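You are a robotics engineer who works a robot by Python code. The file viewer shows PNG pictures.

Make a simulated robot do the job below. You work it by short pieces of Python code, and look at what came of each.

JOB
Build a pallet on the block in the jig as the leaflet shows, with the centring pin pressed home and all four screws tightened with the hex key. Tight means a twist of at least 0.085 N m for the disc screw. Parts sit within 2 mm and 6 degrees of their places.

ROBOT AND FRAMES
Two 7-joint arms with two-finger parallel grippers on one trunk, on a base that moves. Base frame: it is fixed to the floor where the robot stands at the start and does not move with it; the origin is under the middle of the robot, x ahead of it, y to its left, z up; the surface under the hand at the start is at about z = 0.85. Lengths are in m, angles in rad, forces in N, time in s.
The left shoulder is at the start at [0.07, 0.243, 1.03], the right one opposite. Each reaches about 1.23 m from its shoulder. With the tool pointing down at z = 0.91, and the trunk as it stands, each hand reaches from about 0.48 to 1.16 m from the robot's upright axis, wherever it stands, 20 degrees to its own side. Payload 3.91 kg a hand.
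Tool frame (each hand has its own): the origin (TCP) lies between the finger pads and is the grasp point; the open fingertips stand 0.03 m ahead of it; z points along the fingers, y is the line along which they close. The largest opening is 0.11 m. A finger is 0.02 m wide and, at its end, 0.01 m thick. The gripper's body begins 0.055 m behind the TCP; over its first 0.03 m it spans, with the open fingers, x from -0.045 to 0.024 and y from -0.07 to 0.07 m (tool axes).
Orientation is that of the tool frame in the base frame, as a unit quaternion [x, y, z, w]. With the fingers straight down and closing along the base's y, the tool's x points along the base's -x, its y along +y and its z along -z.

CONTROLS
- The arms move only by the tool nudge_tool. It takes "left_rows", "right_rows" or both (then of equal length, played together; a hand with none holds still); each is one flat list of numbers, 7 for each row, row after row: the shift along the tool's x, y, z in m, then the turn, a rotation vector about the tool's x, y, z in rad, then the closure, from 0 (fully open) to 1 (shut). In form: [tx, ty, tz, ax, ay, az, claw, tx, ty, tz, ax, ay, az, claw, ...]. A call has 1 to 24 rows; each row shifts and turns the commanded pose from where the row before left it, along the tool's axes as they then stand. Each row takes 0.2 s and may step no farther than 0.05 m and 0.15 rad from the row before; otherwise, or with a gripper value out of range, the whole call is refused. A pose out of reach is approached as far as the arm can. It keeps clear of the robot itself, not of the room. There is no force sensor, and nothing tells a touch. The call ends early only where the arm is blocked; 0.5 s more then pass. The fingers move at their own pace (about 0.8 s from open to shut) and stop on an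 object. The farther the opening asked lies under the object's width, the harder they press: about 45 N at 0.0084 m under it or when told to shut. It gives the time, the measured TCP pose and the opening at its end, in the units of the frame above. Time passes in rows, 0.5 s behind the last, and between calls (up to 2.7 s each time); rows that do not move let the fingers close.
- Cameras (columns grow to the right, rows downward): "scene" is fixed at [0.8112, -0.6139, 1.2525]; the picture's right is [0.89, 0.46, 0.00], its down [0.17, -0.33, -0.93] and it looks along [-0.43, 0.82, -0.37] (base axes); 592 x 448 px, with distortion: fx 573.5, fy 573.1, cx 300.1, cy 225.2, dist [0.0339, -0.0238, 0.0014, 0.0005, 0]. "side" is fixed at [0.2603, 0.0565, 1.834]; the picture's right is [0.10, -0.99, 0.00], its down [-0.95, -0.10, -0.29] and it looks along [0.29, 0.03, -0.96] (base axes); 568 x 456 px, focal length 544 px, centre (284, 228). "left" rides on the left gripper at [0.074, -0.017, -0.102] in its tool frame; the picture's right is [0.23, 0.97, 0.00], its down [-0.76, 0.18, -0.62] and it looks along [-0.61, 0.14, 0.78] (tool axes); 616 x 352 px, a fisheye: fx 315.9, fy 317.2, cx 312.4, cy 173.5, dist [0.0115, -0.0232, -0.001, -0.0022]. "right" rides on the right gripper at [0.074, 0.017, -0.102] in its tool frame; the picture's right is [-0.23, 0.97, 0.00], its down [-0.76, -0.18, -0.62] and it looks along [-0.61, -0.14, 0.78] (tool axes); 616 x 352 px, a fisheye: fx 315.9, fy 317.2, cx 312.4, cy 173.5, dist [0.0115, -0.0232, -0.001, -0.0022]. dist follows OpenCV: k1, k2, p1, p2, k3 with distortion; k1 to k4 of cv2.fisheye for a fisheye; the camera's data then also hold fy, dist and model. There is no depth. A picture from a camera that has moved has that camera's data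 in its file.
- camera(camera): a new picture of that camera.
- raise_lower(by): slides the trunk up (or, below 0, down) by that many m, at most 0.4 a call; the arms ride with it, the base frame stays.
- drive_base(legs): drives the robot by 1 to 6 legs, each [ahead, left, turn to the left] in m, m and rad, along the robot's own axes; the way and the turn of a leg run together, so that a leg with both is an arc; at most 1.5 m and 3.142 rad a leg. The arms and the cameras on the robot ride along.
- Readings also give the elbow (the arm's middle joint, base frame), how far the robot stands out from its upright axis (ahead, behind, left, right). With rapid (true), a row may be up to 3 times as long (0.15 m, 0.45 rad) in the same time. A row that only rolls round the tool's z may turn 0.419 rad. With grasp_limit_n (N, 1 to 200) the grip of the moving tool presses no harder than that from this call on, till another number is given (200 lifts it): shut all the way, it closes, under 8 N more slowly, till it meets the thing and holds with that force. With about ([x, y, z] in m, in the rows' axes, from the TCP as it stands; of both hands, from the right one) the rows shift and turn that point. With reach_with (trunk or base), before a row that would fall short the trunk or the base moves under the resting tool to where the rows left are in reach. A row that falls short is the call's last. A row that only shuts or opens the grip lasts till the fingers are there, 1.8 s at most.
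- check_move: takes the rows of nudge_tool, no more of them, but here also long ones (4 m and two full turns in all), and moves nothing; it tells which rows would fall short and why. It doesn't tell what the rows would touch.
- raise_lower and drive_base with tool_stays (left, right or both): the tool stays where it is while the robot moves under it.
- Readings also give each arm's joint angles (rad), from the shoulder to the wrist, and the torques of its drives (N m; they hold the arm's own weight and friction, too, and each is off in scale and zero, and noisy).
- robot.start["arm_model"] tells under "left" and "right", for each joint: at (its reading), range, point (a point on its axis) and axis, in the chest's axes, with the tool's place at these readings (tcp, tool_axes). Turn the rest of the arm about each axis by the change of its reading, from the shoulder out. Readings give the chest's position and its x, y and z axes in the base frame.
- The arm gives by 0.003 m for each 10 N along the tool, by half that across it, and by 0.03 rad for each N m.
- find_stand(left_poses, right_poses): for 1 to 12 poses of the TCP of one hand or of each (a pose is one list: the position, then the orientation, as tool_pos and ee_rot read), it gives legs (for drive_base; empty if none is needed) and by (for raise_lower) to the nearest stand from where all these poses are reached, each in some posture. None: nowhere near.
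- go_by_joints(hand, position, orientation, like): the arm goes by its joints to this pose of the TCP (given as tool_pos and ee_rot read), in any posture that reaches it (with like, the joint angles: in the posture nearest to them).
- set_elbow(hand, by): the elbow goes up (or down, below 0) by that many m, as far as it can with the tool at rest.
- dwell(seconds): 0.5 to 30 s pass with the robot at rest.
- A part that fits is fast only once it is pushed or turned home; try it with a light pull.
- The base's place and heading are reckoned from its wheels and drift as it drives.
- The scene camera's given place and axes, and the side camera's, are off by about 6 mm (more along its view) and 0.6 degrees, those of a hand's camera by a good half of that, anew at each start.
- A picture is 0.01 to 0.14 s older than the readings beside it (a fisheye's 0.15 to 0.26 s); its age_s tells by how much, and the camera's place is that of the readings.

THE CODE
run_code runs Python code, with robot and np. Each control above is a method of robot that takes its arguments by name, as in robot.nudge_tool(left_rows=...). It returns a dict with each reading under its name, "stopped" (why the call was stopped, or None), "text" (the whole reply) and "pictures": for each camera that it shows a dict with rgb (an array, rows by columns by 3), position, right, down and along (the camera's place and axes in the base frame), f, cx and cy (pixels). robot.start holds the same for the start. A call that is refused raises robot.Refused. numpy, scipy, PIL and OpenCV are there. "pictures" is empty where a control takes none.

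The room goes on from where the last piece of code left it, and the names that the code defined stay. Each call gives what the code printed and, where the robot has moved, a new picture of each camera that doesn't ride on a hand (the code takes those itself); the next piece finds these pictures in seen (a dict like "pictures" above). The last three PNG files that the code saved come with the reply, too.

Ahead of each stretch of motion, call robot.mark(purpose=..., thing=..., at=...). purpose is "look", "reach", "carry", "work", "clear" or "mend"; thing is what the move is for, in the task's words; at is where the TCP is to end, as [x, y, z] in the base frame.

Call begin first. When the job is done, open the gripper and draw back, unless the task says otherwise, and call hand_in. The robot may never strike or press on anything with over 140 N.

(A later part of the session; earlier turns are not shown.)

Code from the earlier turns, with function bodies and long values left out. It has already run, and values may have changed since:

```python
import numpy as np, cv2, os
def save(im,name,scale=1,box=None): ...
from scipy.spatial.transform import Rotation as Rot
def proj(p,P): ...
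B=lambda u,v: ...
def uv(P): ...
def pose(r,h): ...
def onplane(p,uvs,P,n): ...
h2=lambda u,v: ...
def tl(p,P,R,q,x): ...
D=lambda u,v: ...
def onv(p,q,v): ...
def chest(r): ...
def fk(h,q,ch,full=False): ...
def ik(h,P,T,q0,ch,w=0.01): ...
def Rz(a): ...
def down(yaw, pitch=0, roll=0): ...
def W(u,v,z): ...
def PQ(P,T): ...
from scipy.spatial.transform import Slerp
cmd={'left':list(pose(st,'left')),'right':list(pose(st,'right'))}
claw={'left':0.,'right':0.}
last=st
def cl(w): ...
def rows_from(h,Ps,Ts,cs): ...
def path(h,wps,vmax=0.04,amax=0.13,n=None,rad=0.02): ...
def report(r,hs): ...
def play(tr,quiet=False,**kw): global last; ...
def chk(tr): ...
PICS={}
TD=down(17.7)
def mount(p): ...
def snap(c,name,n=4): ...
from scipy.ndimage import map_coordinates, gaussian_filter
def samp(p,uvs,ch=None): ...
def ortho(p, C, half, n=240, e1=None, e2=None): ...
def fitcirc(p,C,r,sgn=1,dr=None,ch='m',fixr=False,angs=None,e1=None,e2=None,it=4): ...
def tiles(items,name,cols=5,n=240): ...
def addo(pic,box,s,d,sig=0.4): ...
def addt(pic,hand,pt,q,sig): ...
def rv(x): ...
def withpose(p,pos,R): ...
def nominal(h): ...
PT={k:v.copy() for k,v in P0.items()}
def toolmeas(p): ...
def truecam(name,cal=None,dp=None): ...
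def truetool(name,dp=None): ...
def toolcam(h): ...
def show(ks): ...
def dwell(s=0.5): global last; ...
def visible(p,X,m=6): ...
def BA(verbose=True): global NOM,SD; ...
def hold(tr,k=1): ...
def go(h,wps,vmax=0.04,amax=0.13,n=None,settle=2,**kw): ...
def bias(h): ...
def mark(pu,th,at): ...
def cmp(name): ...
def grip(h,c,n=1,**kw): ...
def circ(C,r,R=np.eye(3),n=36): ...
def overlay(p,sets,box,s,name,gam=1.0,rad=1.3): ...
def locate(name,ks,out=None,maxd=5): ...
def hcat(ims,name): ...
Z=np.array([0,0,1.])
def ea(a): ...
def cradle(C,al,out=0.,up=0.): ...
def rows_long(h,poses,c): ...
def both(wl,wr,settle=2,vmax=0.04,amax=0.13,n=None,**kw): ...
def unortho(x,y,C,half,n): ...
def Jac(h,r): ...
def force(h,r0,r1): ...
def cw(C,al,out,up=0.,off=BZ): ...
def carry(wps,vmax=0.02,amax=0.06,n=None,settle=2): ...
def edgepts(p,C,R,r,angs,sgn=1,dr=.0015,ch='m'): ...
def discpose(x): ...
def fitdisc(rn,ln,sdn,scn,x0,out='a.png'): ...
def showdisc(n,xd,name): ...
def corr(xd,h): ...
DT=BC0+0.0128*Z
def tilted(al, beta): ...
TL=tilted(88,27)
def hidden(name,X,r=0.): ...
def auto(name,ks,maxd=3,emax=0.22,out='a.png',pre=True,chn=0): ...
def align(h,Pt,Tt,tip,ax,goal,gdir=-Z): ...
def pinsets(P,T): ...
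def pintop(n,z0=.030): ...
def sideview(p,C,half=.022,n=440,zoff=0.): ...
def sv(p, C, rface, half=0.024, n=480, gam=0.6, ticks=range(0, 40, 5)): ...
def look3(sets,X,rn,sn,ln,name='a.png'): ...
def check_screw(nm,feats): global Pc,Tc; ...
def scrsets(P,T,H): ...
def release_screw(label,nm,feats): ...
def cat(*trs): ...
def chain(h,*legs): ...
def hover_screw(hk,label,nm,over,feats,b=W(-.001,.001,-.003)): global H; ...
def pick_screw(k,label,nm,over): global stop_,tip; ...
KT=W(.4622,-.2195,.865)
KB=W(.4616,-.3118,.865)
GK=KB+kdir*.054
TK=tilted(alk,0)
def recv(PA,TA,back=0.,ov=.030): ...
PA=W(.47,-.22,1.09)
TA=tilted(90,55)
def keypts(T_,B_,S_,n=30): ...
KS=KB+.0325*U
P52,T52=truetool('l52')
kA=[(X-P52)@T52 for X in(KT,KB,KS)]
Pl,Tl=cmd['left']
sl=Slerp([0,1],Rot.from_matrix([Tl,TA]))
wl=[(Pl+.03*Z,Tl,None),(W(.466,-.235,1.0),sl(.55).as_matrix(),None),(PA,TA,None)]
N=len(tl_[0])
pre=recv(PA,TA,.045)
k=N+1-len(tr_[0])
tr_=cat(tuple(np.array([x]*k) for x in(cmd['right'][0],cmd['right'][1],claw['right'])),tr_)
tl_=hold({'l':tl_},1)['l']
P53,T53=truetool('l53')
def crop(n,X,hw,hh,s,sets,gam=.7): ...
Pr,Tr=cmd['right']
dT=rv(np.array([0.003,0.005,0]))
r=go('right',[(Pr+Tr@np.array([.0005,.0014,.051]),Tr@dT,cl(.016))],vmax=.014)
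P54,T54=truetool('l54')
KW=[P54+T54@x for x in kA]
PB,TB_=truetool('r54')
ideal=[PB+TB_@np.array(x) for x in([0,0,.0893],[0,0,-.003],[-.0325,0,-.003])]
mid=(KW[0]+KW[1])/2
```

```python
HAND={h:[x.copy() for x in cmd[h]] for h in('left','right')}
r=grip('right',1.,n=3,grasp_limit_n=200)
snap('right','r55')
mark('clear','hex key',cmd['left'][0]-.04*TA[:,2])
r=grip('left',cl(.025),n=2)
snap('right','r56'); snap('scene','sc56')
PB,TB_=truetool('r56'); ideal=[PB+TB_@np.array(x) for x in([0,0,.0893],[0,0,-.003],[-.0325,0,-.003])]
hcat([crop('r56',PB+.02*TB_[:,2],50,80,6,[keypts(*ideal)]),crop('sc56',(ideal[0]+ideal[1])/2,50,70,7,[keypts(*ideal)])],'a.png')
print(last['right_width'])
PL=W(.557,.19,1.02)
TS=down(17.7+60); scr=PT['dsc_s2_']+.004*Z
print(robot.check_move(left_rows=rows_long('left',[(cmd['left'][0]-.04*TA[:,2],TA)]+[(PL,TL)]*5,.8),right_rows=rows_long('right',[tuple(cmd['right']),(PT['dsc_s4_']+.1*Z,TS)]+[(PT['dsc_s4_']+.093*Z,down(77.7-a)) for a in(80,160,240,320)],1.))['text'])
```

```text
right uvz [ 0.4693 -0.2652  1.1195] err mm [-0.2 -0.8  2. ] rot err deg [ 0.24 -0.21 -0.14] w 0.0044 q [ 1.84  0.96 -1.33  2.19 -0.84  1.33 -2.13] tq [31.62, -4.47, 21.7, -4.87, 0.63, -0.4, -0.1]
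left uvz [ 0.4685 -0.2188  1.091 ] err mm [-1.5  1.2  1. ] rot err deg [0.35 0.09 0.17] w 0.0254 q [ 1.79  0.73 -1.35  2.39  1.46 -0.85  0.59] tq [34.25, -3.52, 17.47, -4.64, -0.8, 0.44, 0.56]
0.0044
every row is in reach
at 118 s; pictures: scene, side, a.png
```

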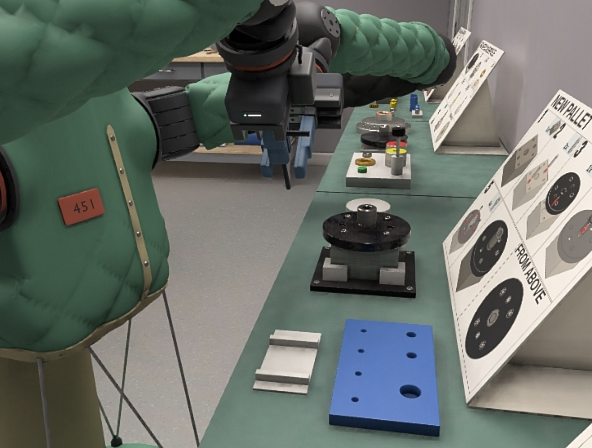

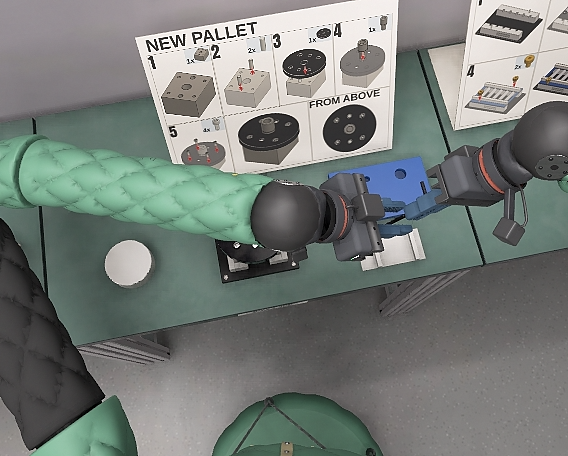

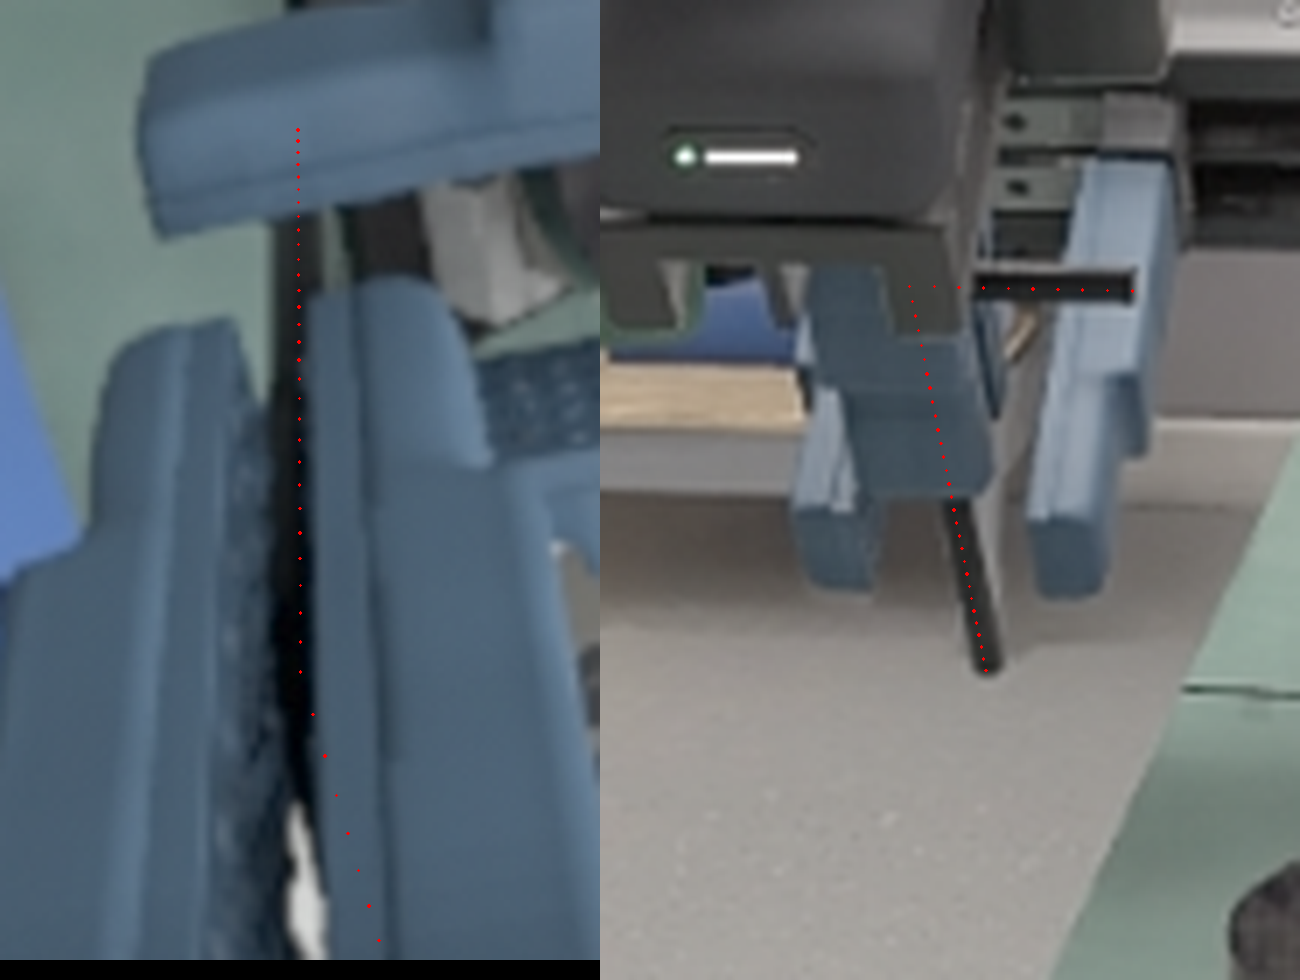

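```python
KTIP=np.array([0,0,.0895])
SCR={'NR':'dsc_s2_','FL':'dsc_s4_','FR':'dsc_s1_','NL':'dsc_s3_'}
ST={k:PT[v]+.0045*Z for k,v in SCR.items()}
Pl,Tl=cmd['left']; Pr,Tr=cmd['right']
sl=Slerp([0,1],Rot.from_matrix([Tl,TL])); 
wl=[(Pl-.035*Tl[:,2],Tl,None),(W(.52,.02,1.08),sl(.6).as_matrix(),cl(.07)),(PL,TL,cl(.10))]
tl_=path('left',wl,vmax=.04)
BD=W(-.0007,.0008,-.0025)
tg=ST['NR']+.009*Z-TD@KTIP+BD
sr=Slerp([0,1],Rot.from_matrix([Tr,TD]))
tr_=chain('right',([(W(.51,-.10,1.07),sr(.85).as_matrix(),None),(tg+.01*Z,TD,None)],.03),([(tg,None)],.008))
tr_=cat(tuple(np.array([x]*3) for x in(Pr,Tr,1.)),tr_)
N=max(len(tl_[0]),len(tr_[0])); tl_=hold({'l':tl_},N-len(tl_[0]))['l']; tr_=hold({'l':tr_},N-len(tr_[0]))['l']
print('gaps',np.linalg.norm(tl_[0]-tr_[0],axis=1).round(2))
mark('carry','hex key',ST['NR']+.087*Z)
r=play(hold({'left':tl_,'right':tr_},2))
snap('right','r57',8); snap('left','l57',8); snap('scene','sc57',8); snap('side','sd57')
Pc,Tc=locate('r57',['dsc_d2_','jigNL','jigNR','th1','th2'],out='c.png'); cmp('r57')
def hexpts(C,R,af=.005,ph=0):
    a=np.radians(np.arange(7)*60+ph); c=C+af/np.sqrt(3)*(np.cos(a)[:,None]*R[:,0]+np.sin(a)[:,None]*R[:,1])
    return np.vstack([np.linspace(c[i],c[i+1],4,endpoint=False) for i in range(6)])
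def keysets(P,T,S_): return [hexpts(P+T@KTIP,T),hexpts(P+T@(KTIP-[0,0,.02]),T),circ(S_,.0047),circ(np.r_[S_[:2],DT[2]+.0006],.007)]
def look3(sets,X,rn,sn,ln,name='a.png'):
    ims=[]
    for n,hw,hh,s in((rn,17,28,15),(ln,14,20,18),(sn,11,17,22)):
        if n is None: continue
        p=truecam(n); q=proj(p,X)[0].round().astype(int); ims.append(overlay(p,sets,(q[0]-hw,q[1]-hh,q[0]+hw,q[1]+hh),s,None,.55,1.1))
    hcat(ims,name)
look3(keysets(Pc,Tc,ST['NR']),ST['NR']+.008*Z,'r57','sc57','l57')
save(np.clip(PICS['r57']['rgb'],0,255),'b.png',2)
print('tip-screw',uv(Pc+Tc@KTIP-ST['NR'])*1e3)
```

```text
gaps [0.06 0.08 0.12 0.14 0.16 0.17 0.18 0.2  0.21 0.22 0.23 0.24 0.25 0.25 0.25 0.25]
left uvz [0.5557 0.1872 1.0222] err mm [-1.3 -2.8  2.2] rot err deg [-0.27  0.21 -0.05] w 0.0996 q [ 1.67  1.54 -1.25  2.4   2.07 -1.41 -0.38] tq [13.89, -4.32, 16.49, -3.96, -0.31, 0.04, 0.53]
right uvz [ 0.5204 -0.054   1.0295] err mm [ 0.2 -0.7  1.5] rot err deg [ 0.13 -0.1   0.02] w 0.0044 q [ 2.02  0.36 -1.6   2.09 -1.15  1.48 -1.74] tq [37.18, 0.48, 22.43, -5.66, 0.09, 0.08, -0.12]
located r57 ['dsc_d2_', 'jigNR', 'th1', 'th2'] res 1.1 dp [ 0.42  0.27 -0.44  3.09  1.66  1.17]
r57 true [ 520.7292  -53.1214 1029.1677] read [-0.3053 -0.8601  0.3323] cam [-0.6512  0.6038  0.542 ] cmd [-0.5356 -0.1896 -1.1838]
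tip-screw [[-0.0716  1.3471  7.6846]]
at 122 s; pictures: scene, side, c.png, a.png, b.png
```

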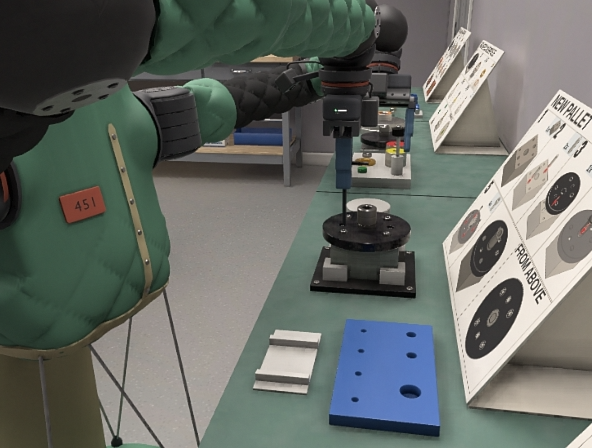

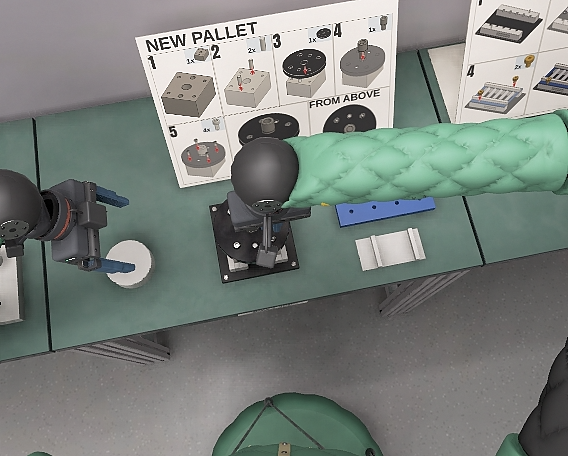

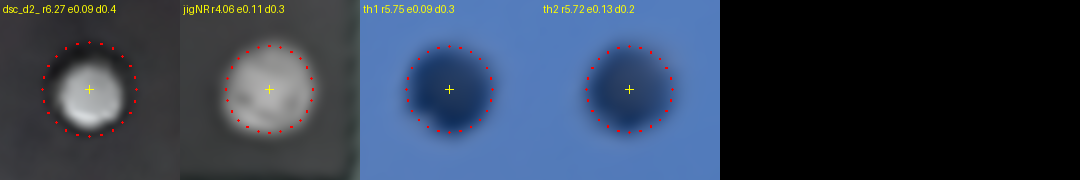

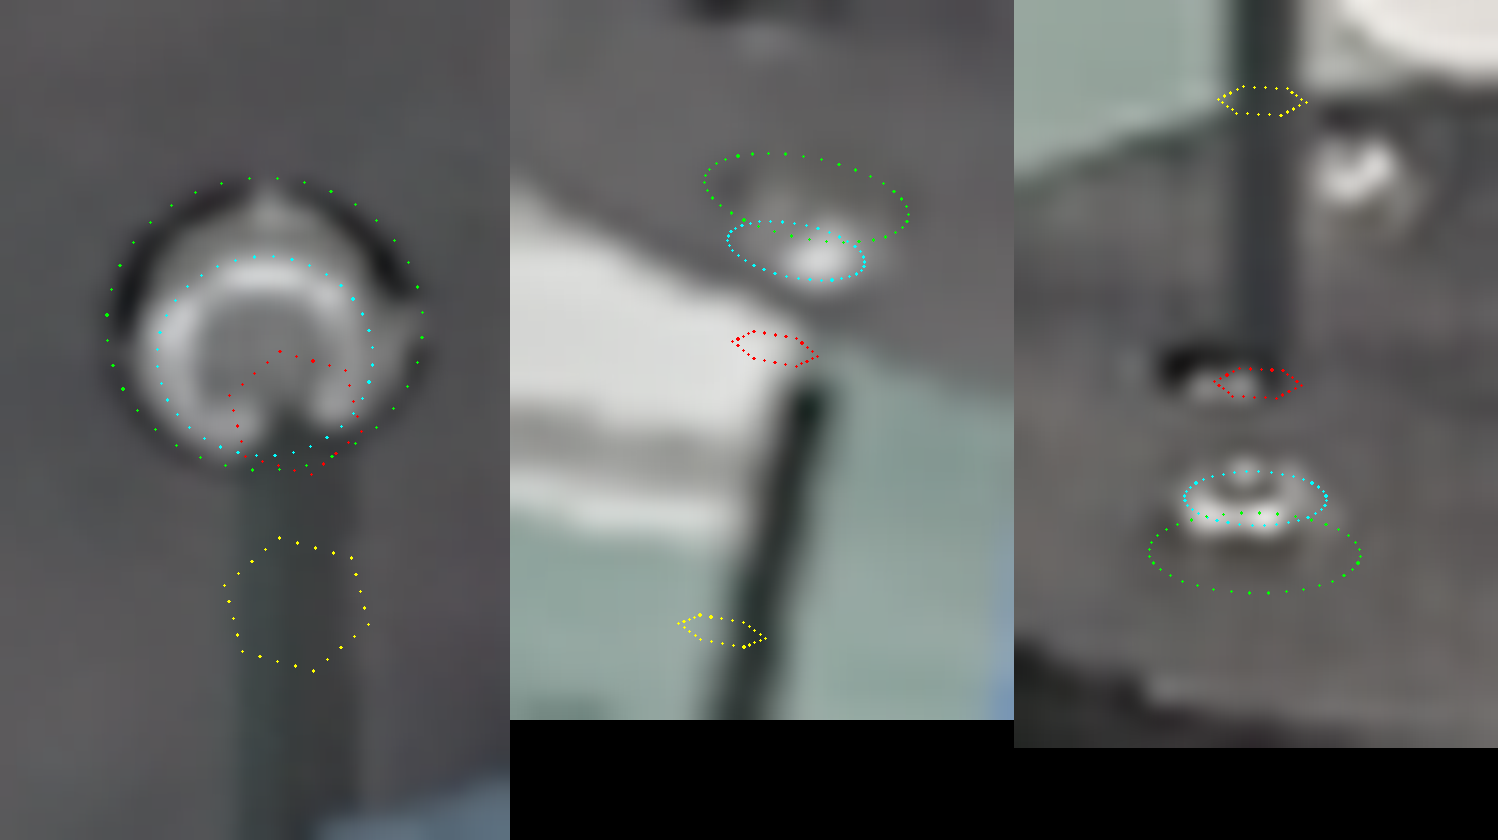

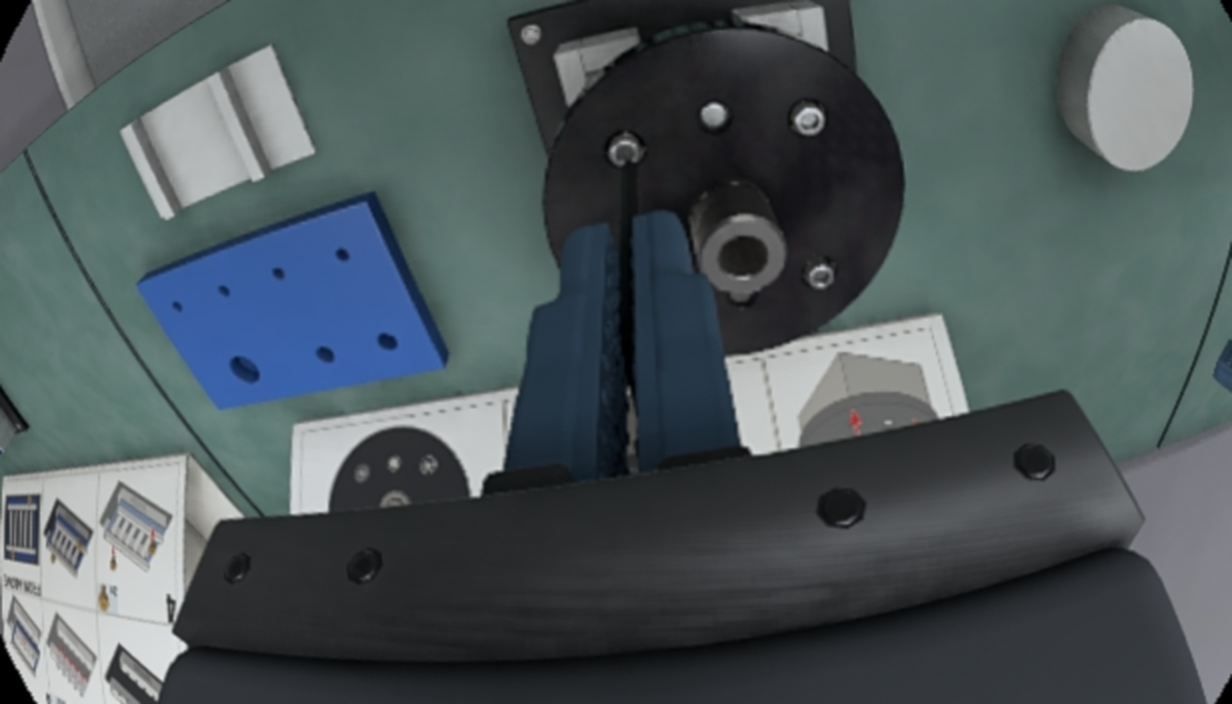

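```python
def bright_centre(p,C,r=.0047):
    # circle fit on a screw head (bright on dark), far-side edge only plus sides
    return fitcirc(p,C,r,-1,dr=.0015,ch='m',fixr=True)
locate('l57',['jigFL','jigNL'],out=None); locate('l53',[]) if False else None
it=[]
for n,ks in(('r57',['NR','NL','FL']),('r38',['FL']),('r43',['FR']),('r47',['NL']),('r50',['NR'])):
    p=truecam(n)
    for k in ks:
        it.append((p,ST[k],.008,[],n+' '+k))
tiles(it,'a.png',4,330)
it=[]
for n in('r1','r2b','r3','r10','r33'):
    for k in('s1','s2','s3','s4'):
        p=truecam(n); it.append((p,PT[k],.007,[],n+' '+k))
tiles(it,'b.png',4,220)
```

```text
located l57 ['jigFL', 'jigNL'] res 1.5 dp [-0.46  0.39  0.14  1.01 -0.51 -1.99]
at 122 s; pictures: a.png, b.png
```

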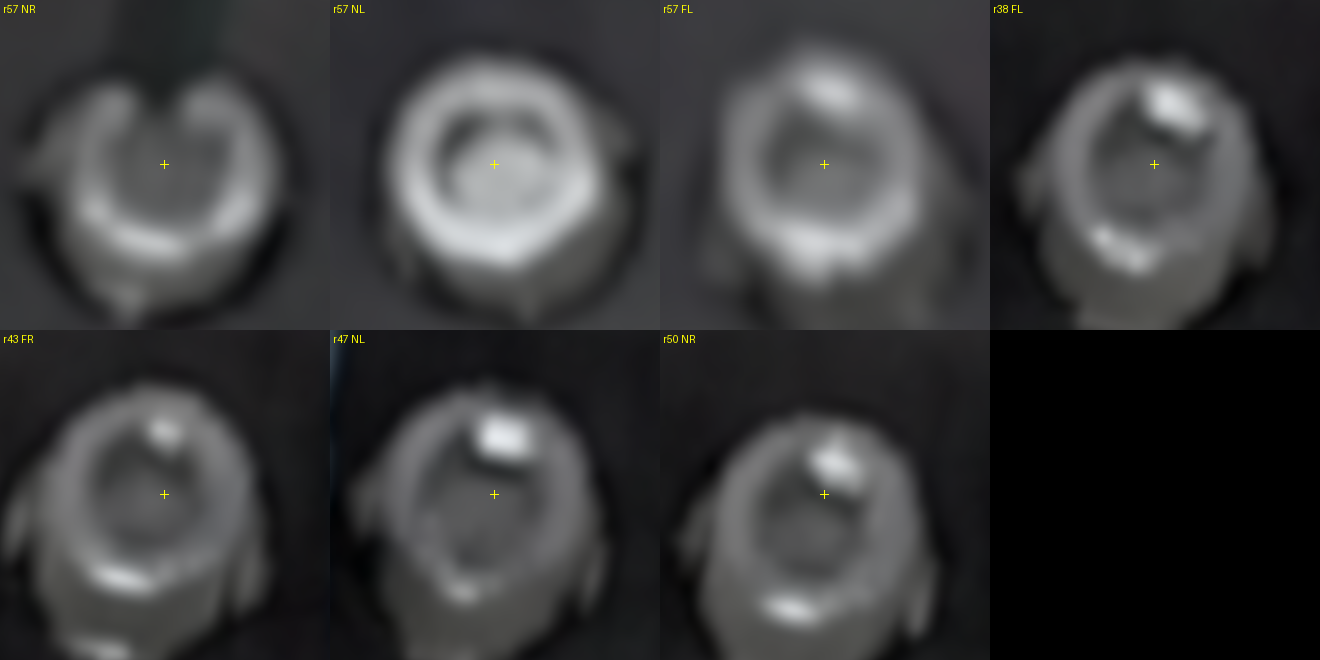

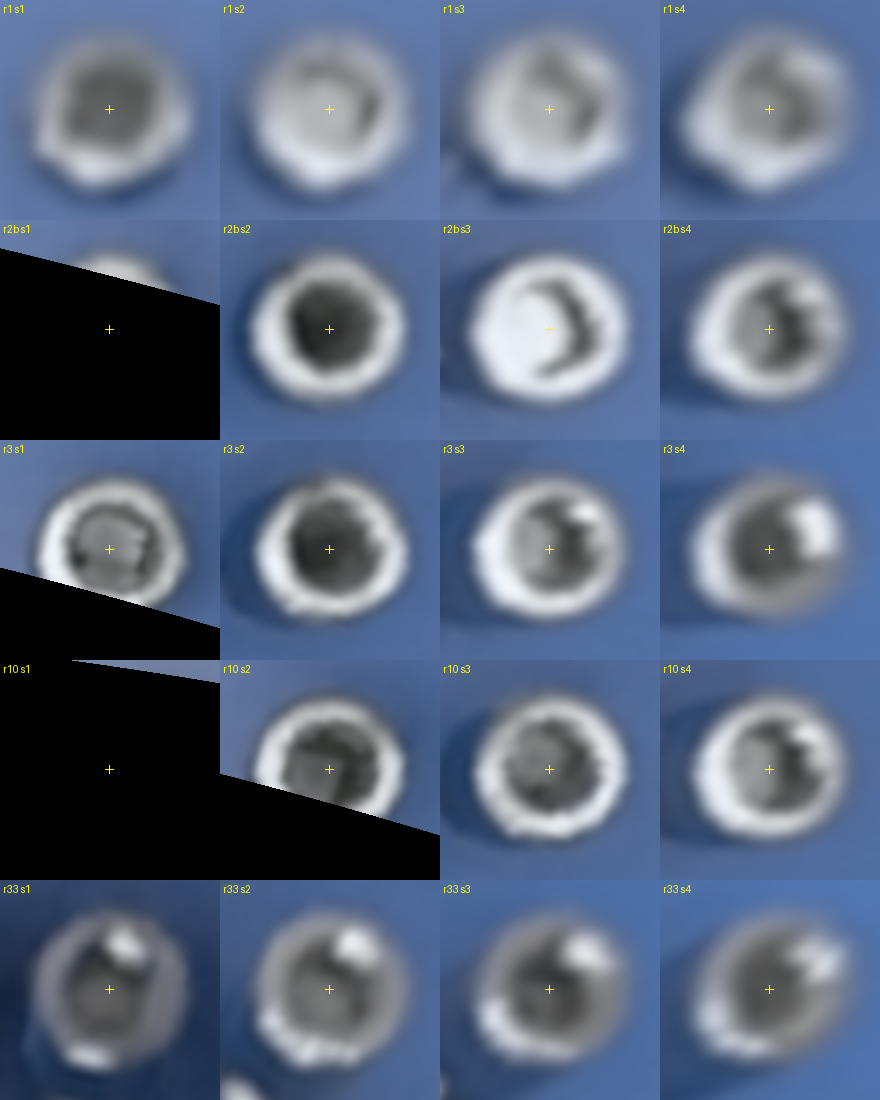

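```python
def keyline(n,P,T,zs,half=.006):
    """lateral offset (m, along e1) of the dark key from the tool axis at tool heights zs, seen from picture n"""
    p=truecam(n); out=[]
    for z in zs:
        C=P+T@np.array([0,0,z]); d=C-p['position']; e1=np.cross(d,T[:,2]); e1/=np.linalg.norm(e1)
        s=np.linspace(-half,half,121); I=np.mean([samp(p,proj(p,C+dz*T[:,2]+s[:,None]*e1),1) for dz in np.linspace(-.001,.001,5)],0)
        g=np.gradient(gaussian_filter(I,2)); a=s[:60][g[:60].argmin()]; b=s[61:][g[61:].argmax()]
        out.append((round(z*1e3),round((a+b)*500,2),round((b-a)*1e3,1),round(float(min(-g[:60].min(),g[61:].max())),1)))
    return (e1@T).round(2),out
for n in('sc57','l57','r57'): print(n,*keyline(n,Pc,Tc,np.arange(.035,.088,.006) if n!='r57' else np.arange(.056,.086,.004)))
def along(n,P,T,off,zs):
    p=truecam(n); return samp(p,proj(p,P+(off+np.outer(zs,[0,0,1]))@T.T),1)
zs=np.arange(.080,.094,.001)
print(zs*1e3)
for n in('sc57','l57'): print(n,along(n,Pc,Tc,np.array([-.0005,0,0]),zs).round(0))
P56,T56=truetool('r56'); print(along('sc56',P56,T56,np.zeros(3),zs).round(0))
look3(keysets(Pc,Tc,ST['NR']),ST['NR']+.008*Z,'r57','sc57','l57')
```

```text
sc57 [ 1.   -0.08 -0.  ] [(35, np.float64(0.1), np.float64(5.2), 2.5), (41, np.float64(0.2), np.float64(5.0), 2.8), (47, np.float64(0.1), np.float64(5.2), 3.5), (53, np.float64(0.05), np.float64(5.1), 3.7), (59, np.float64(0.05), np.float64(5.3), 4.3), (65, np.float64(0.05), np.float64(5.1), 4.2), (71, np.float64(0.45), np.float64(4.9), 0.7), (77, np.float64(-0.25), np.float64(4.9), 1.3), (83, np.float64(-0.25), np.float64(4.5), 0.9)]
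l57 [-1.   -0.06  0.  ] [(35, np.float64(0.15), np.float64(1.3), 0.0), (41, np.float64(-1.15), np.float64(8.9), 0.1), (47, np.float64(1.2), np.float64(4.8), 3.3), (53, np.float64(1.35), np.float64(4.5), 3.9), (59, np.float64(1.45), np.float64(4.9), 3.2), (65, np.float64(1.3), np.float64(5.0), 3.4), (71, np.float64(1.45), np.float64(4.5), 3.9), (77, np.float64(1.6), np.float64(4.6), 3.5), (83, np.float64(1.6), np.float64(3.8), 3.1)]
r57 [-0.22  0.97  0.  ] [(56, np.float64(0.05), np.float64(4.3), 1.1), (60, np.float64(0.1), np.float64(4.4), 1.2), (64, np.float64(0.0), np.float64(4.4), 1.1), (68, np.float64(-0.1), np.float64(4.4), 1.0), (72, np.float64(-0.15), np.float64(4.3), 0.9), (76, np.float64(-0.05), np.float64(4.5), 0.9), (80, np.float64(0.1), np.float64(4.8), 1.0), (84, np.float64(0.15), np.float64(4.7), 1.1)]
[80. 81. 82. 83. 84. 85. 86. 87. 88. 89. 90. 91. 92. 93.]
sc57 [19. 18. 17. 16. 16. 16. 17. 14. 11. 16. 25. 34. 42. 41.]
l57 [ 27.  28.  32.  38.  41.  41.  45.  58.  84. 108. 114. 101.  69.  46.]
[ 23.  23.  24.  24.  23.  23.  22.  19.  16.  22.  43.  76. 109. 125.]
at 122 s; pictures: a.png
```

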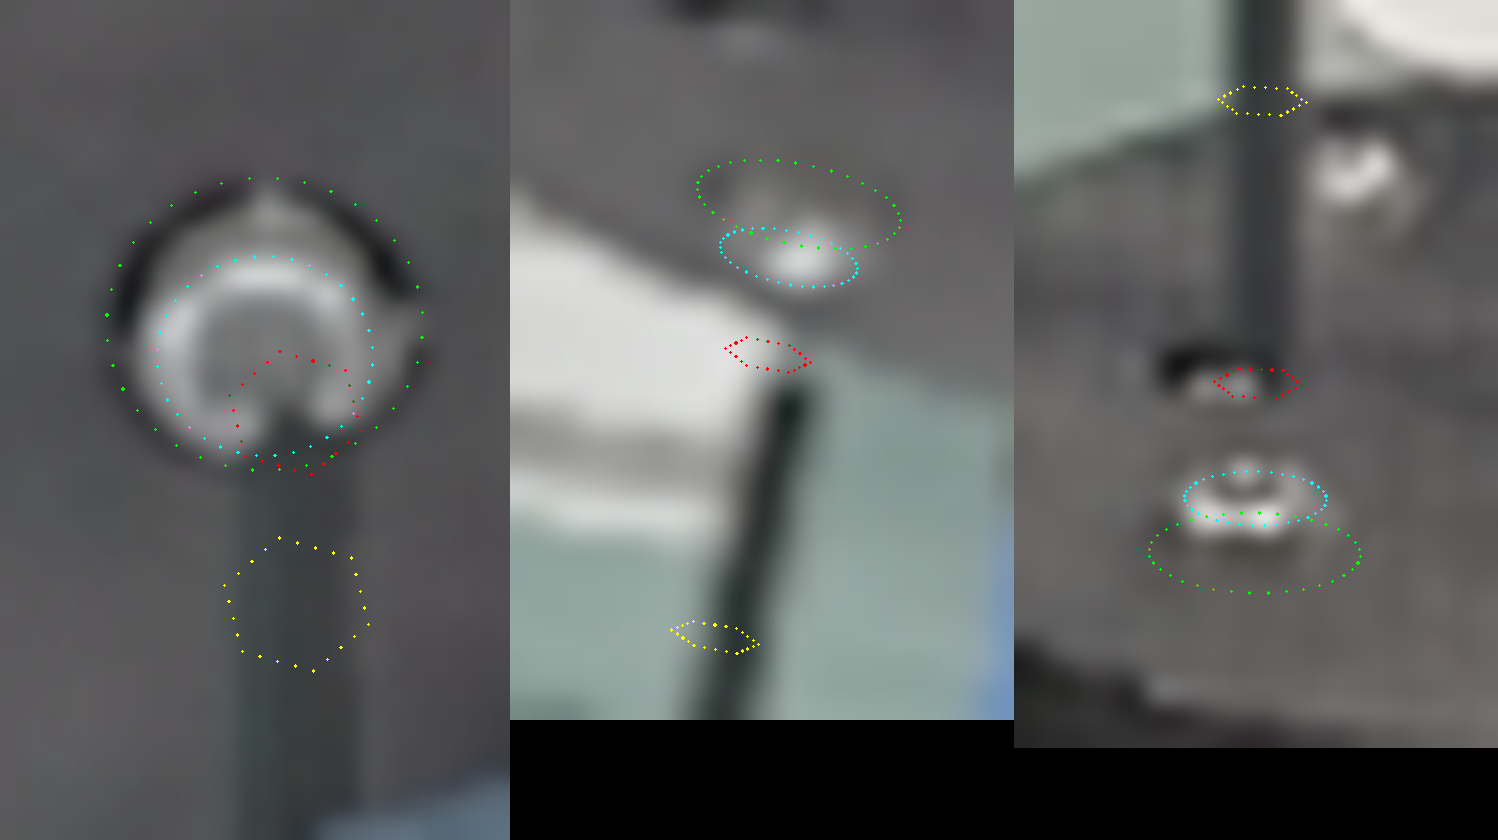

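```python
KTIP=np.array([0,0,.0883])
ST['NR']=ST['NR']+W(-.0003,-.0003,0)
def rows_from(h,Ps,Ts,cs):
    P,T=cmd[h]; out=[]
    for p,t,c in zip(Ps,Ts,cs):
        out+= [float(x) for x in np.round(np.r_[T.T@(p-P),Rot.from_matrix(T.T@t).as_rotvec(),c],8)+0.]
        P,T=p,t
    return out
YAW=17.7
def keycmd(k,h,b=BD): return ST[k]+h*Z+KTIP[2]*Z+b
YAW=17.7+50
mark('reach','near right screw',ST['NR']+.086*Z)
r=go('right',[(keycmd('NR',.0012),down(YAW))],n=7)
def keycheck(nm,k,feats=['dsc_d2_','dsc_d1_','jigNL','jigNR','jigFL','jigFR','th1','th2'],show=True):
    global Pc,Tc
    snap('right',nm,6); snap('left',nm+'l',6); snap('scene',nm+'s',6)
    Pc,Tc=locate(nm,feats)
    if show: look3(keysets(Pc,Tc,ST[k]),ST[k]+.004*Z,nm,nm+'s',nm+'l')
    print('tip-screw',uv(Pc+Tc@KTIP-ST[k])*1e3,'cmd-true',uv(cmd['right'][0]-Pc)*1e3)
keycheck('r58','NR'); print(keyline('r58s',Pc,Tc,np.arange(.041,.07,.006)))
print(last['text'])
```

```text
right uvz [ 0.5198 -0.0541  1.0204] err mm [-0.1 -0.5  1.4] rot err deg [ 0.16 -0.03 -0.03] w 0.0044 q [ 1.9   0.35 -1.5   2.1  -1.22  1.57 -2.57] tq [38.23, 0.29, 23.26, -4.56, -0.07, 0.13, -0.12]
located r58 ['dsc_d2_', 'jigNL', 'jigFR', 'th1', 'th2'] res 0.9 dp [-0.61 -0.67 -0.19 -0.52  7.88 -1.96]
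tip-screw [[-1.3917 -0.1302  0.2891]] cmd-true [[ 0.1082  1.258  -1.5865]]
(array([0.7 , 0.71, 0.  ]), [(41, np.float64(-0.8), np.float64(5.4), 4.2), (47, np.float64(-1.1), np.float64(5.8), 4.5), (53, np.float64(-1.05), np.float64(5.5), 4.4), (59, np.float64(-1.05), np.float64(5.5), 4.7), (65, np.float64(-1.6), np.float64(5.6), 0.5)])
t: 124.3
left_tool_pos: [0.4724, 0.3486, 1.0213]
left_ee_rot: [0.586, 0.775, -0.143, 0.188]
left_width: 0.0996
left_joint angles: [1.672, 1.541, -1.246, 2.402, 2.07, -1.408, -0.379]
left_joint torques: [14.49, -4.34, 16.61, -3.48, -0.35, 0.11, 0.52]
left_elbow: [0.1187, 0.783, 1.0449]
right_tool_pos: [0.5116, 0.1065, 1.0204]
right_ee_rot: [-0.557, 0.831, 0.001, 0.001]
right_width: 0.0044
right_joint angles: [1.904, 0.354, -1.503, 2.1, -1.216, 1.567, -2.567]
right_joint torques: [38.23, 0.29, 23.26, -4.56, -0.07, 0.13, -0.12]
right_elbow: [0.5619, -0.3985, 1.2009]
right joints allow a turn about the tool's z of: [6.283, -0.524]
trunk travel left (down, up): [-0.475, 0.465]
robot x, y, heading: [0.0047, 0.0004, -0.0]
stands out: [0.654, 0.27, 0.87, 0.463]
chest position: [0.008, 0.0047, 1.0281]
chest axes: [[1.0, 0.0, -0.0071], [0.0, 1.0, -0.0037], [0.0071, 0.0037, 1.0]]
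at 124 s; pictures: scene, side, a.png
```

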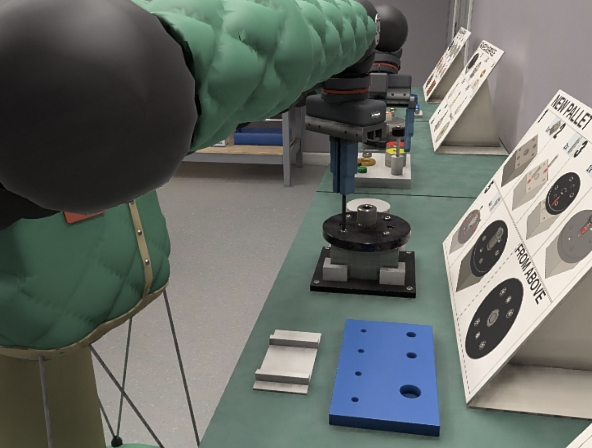

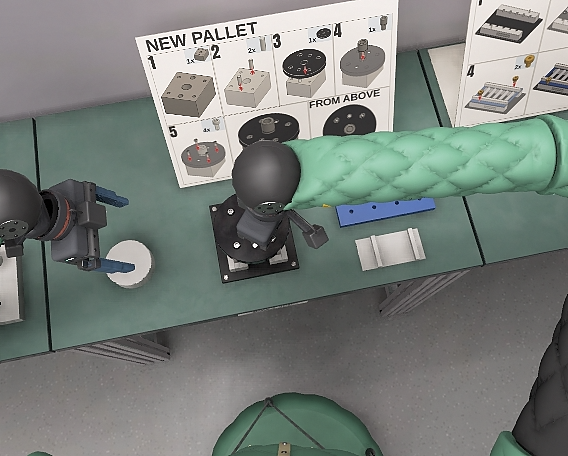

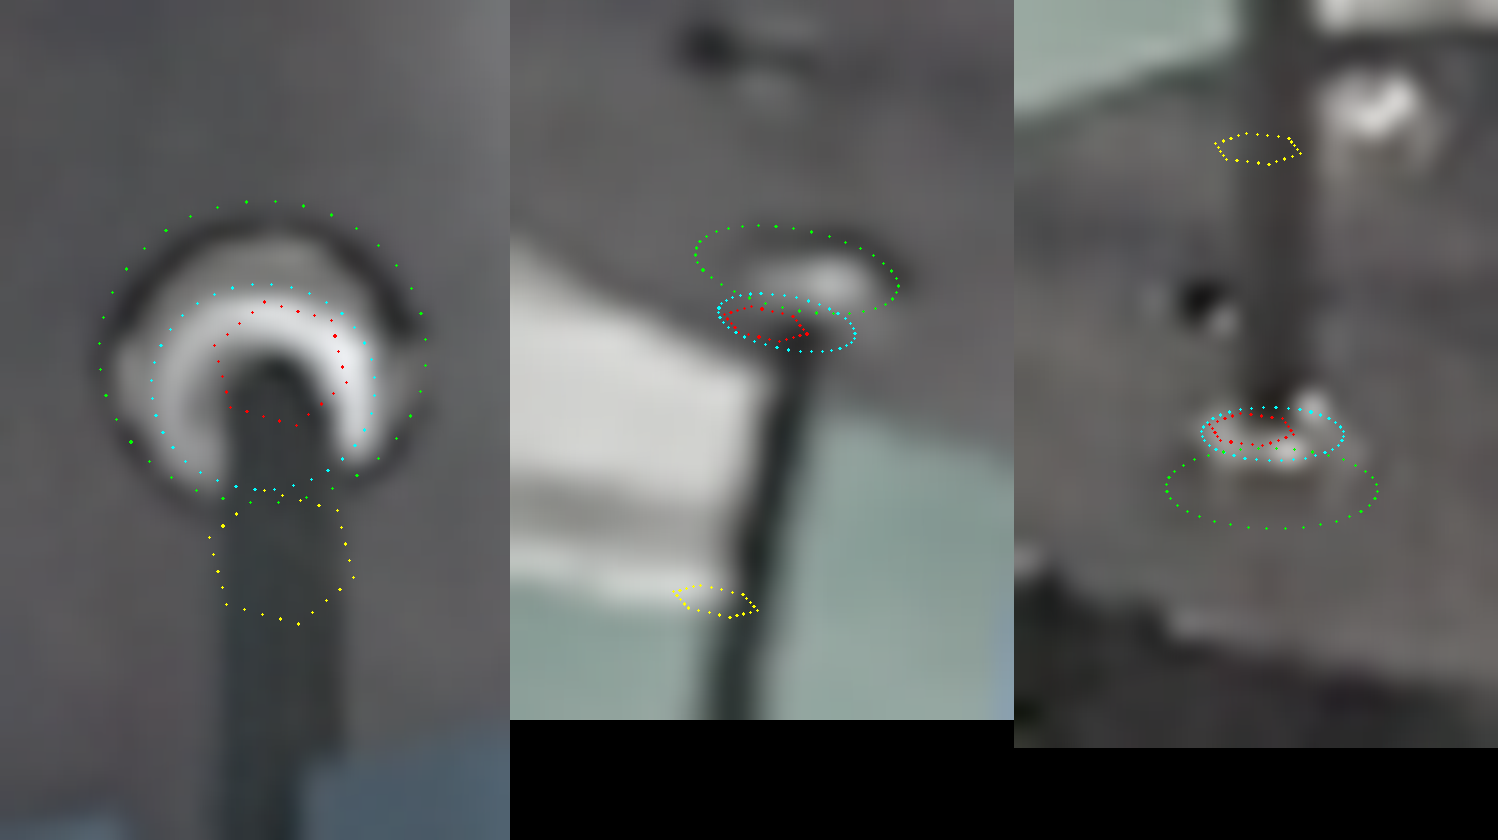

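```python
def avgread(n=1):
    return last
r0=last
BD=W(-.0007,.0004,-.0017)
r=go('right',[(keycmd('NR',-.0035,BD),None)],n=3)
print('force',force('right',r0,r))
FE=['jigNL','jigNR','th1','th2','pin_']
def zread(nm): 
    P,T=toolmeas(PICS[nm]); return P+T@KTIP
keycheck('r59','NR',FE); print('tip z by readings',(zread('r59')-ST['NR'])[2]*1e3, 'before',(zread('r58')-ST['NR'])[2]*1e3)
```

```text
right uvz [ 0.519  -0.0555  1.0189] err mm [-0.9 -1.5  3.8] rot err deg [ 0.35 -0.32 -0.13] w 0.0044 q [ 1.9   0.36 -1.5   2.1  -1.23  1.56 -2.57] tq [35.75, 1.38, 20.22, -3.13, 0.68, 0.31, -0.2]
force [-1.2 -3.9 -5.5]
located r59 ['jigNL', 'th1', 'th2'] res 0.4 dp [-0.64 -0.04 -0.54  0.6   2.3  -0.72]
tip-screw [[-0.8258 -0.0987 -2.0106]] cmd-true [[ 0.666   0.9395 -3.1867]]
tip z by readings -1.4665859485114563 before 0.47458984370929436
at 125 s; pictures: scene, side, a.png
```

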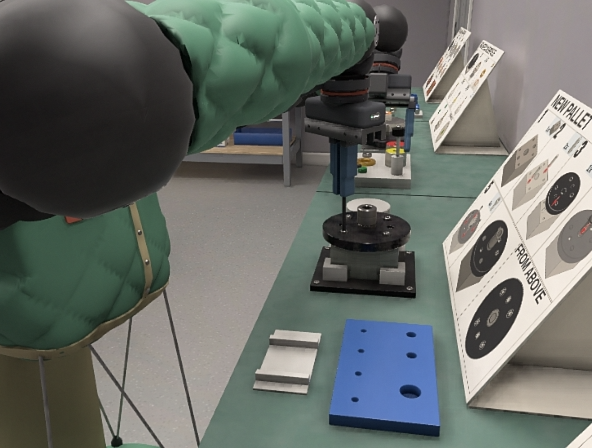

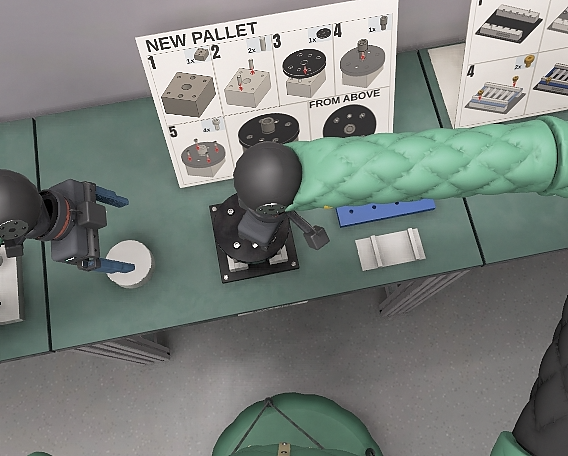

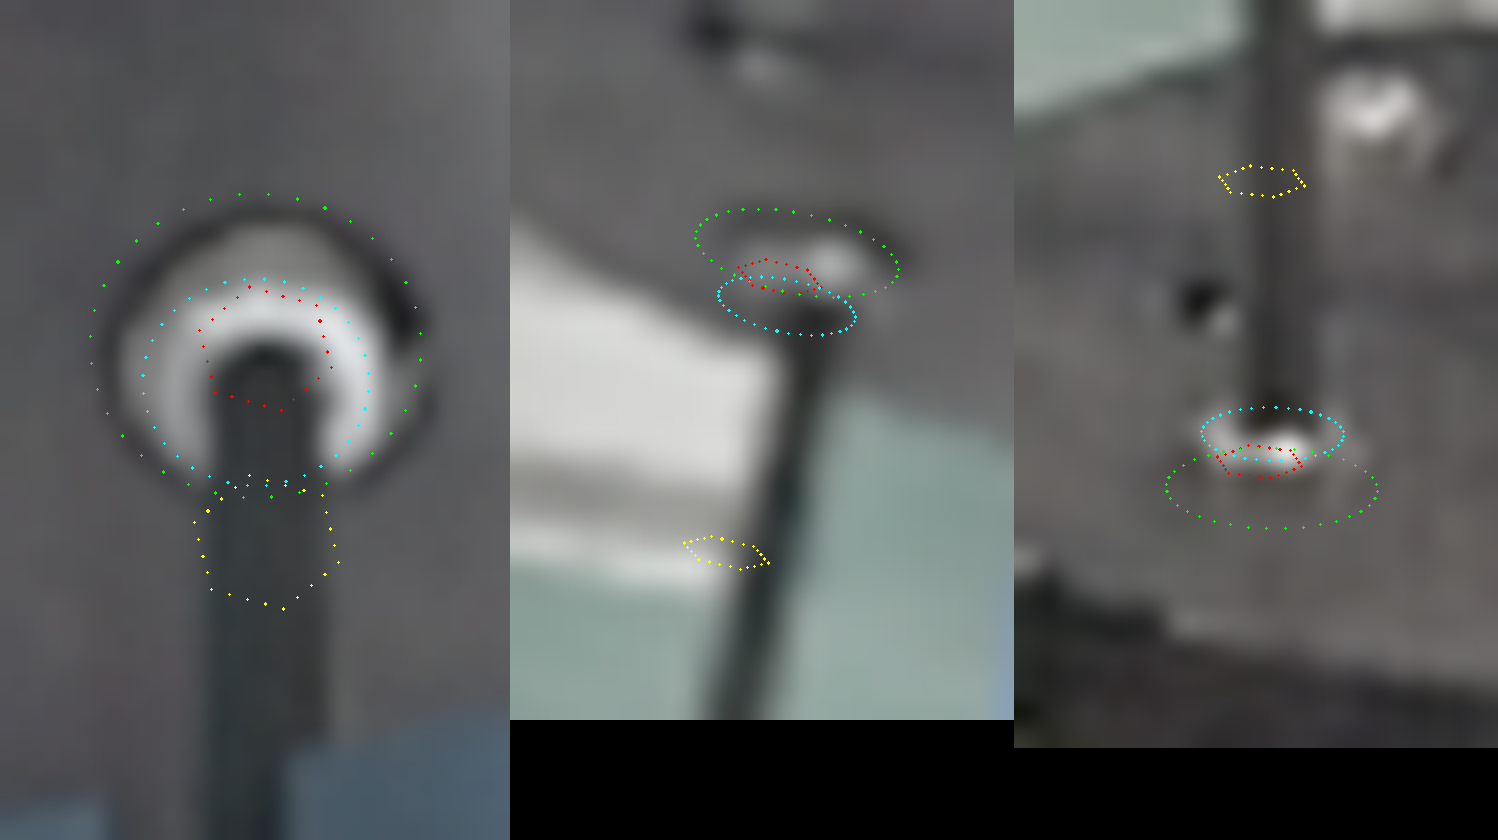

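```python
def rolltraj(deg,step=24):
    """pure roll rows, clockwise from above for deg>0"""
    n=max(1,int(np.ceil(abs(deg)/step)))
    while True:
        k=np.arange(1,n+1); v=np.minimum(1,np.minimum(k,n+1-k)/2.); v=v/v.sum()*abs(deg)
        if v.max()<=min(step,23.9): break
        n+=1
    a=np.cumsum(v)*np.sign(deg); P,T=cmd['right']
    return np.array([P]*n),np.array([T@Rz(x) for x in a]),np.ones(n)
def roll(deg,step=24,settle=1,**kw):
    global YAW
    r=play(hold({'right':rolltraj(deg,step)},settle) if settle else {'right':rolltraj(deg,step)},**kw); YAW-=deg; return r
mark('work','near right screw',ST['NR']+.083*Z)
go('right',[(keycmd('NR',-.005,BD),None)],n=1,settle=0,quiet=True)
r=roll(72,12,settle=2)
print('force',force('right',r0,r))
keycheck('r60','NR',FE); print('tip z by readings',(zread('r60')-ST['NR'])[2]*1e3)
```

```text
right uvz [ 0.5194 -0.0536  1.0184] err mm [-0.5  0.4  4.8] rot err deg [ 0.45 -0.25  0.17] w 0.0044 q [ 2.05  0.36 -1.65  2.1  -1.14  1.42 -1.37] tq [33.74, 0.58, 15.96, -3.74, -0.05, 0.6, -0.11]
force [  3.7  -4.3 -12.2]
located r60 ['jigNR', 'th2'] res 1.7 dp [ 0.02 -0.   -0.62  1.87  2.08  4.84]
tip-screw [[-0.8449  1.1353 -2.6342]] cmd-true [[ 0.6379  0.0115 -4.0613]]
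tip z by readings -2.0136978813478645
at 128 s; pictures: scene, side, a.png
```

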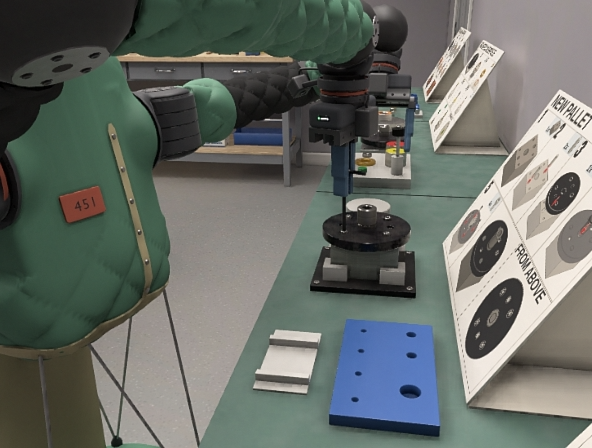

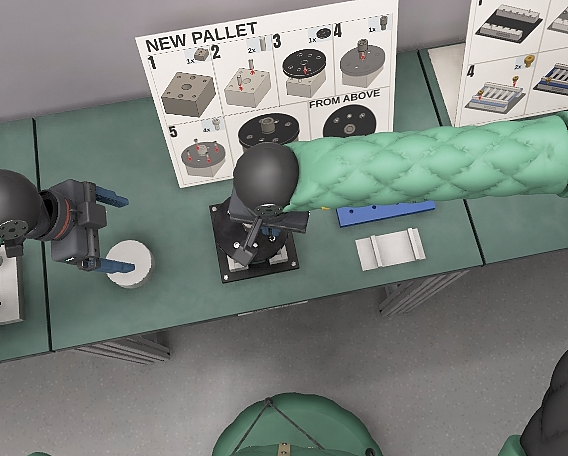

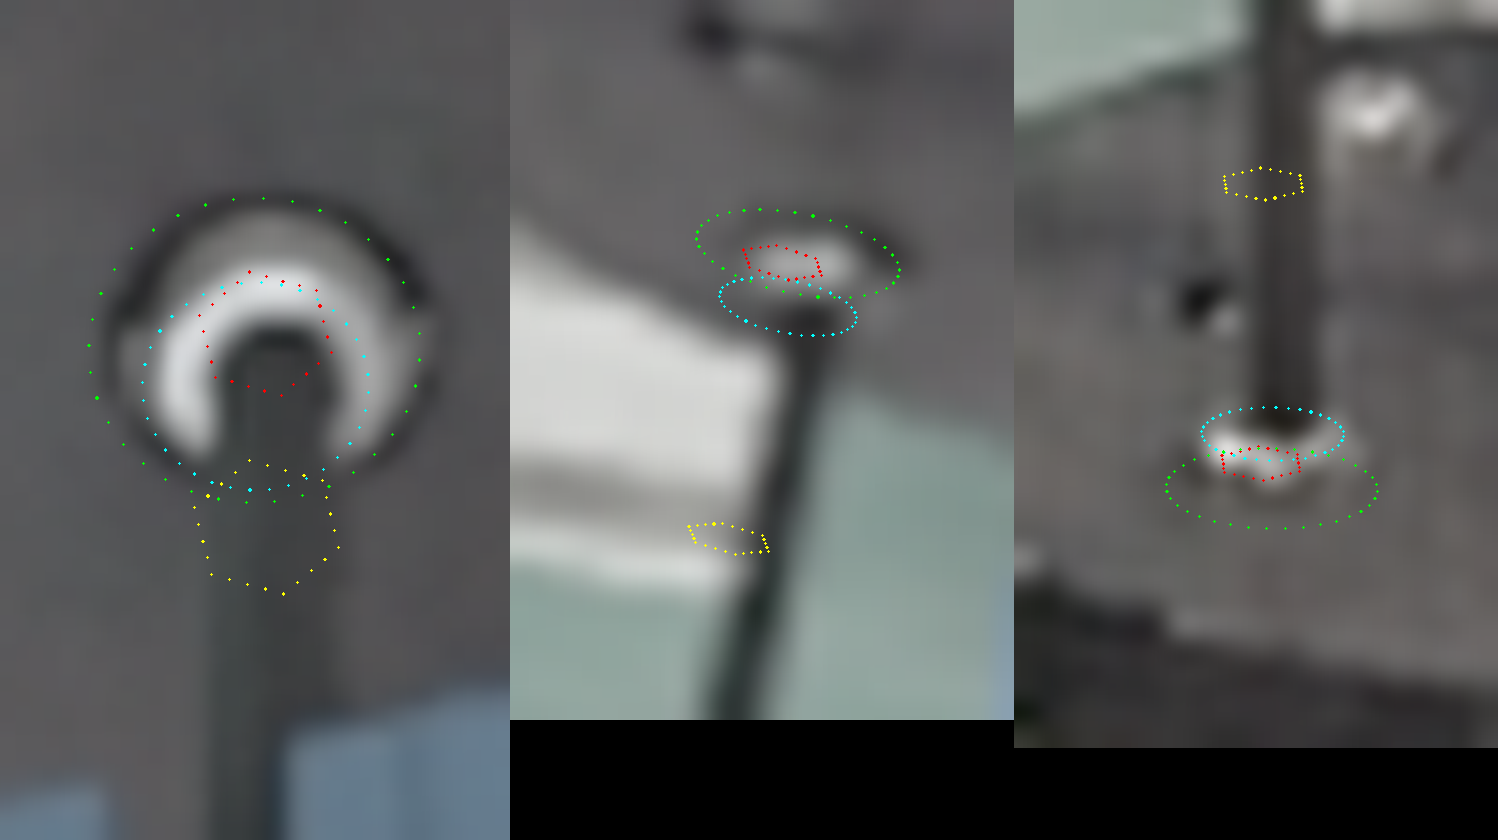

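```python
r=roll(228,24,settle=2)
print('force',force('right',r0,r)); print([l for l in r['text'].split('\n') if 'allow' in l or 'elbow' in l])
keycheck('r61','NR',FE); print('tip z by readings',(zread('r61')-ST['NR'])[2]*1e3)
save(np.clip(PICS['r61']['rgb'],0,255),'b.png',2)
```

```text
right uvz [ 0.5203 -0.054   1.0174] err mm [ 0.4 -0.   3.8] rot err deg [ 0.51 -0.25 -0.16] w 0.0044 q [ 2.67  0.11 -2.25  2.1  -0.56  0.87  2.11] tq [24.7, 5.59, 5.84, -8.26, -0.38, 0.65, -0.16]
force [ 27.2 -22.7 -21.9]
['left_elbow: [0.1215, 0.7829, 1.0452]', 'right_elbow: [0.3344, -0.2719, 1.502]', "right joints allow a turn about the tool's z of: [1.396, -5.76]"]
located r61 ['jigNR', 'pin_'] res 1.1 dp [-0.91 -0.89 -0.9  -0.28  3.68 -1.99]
tip-screw [[-0.4211  0.7951 -3.1313]] cmd-true [[ 0.1237  0.3153 -3.565 ]]
tip z by readings -2.232219183602835
at 131 s; pictures: scene, side, a.png, b.png
```

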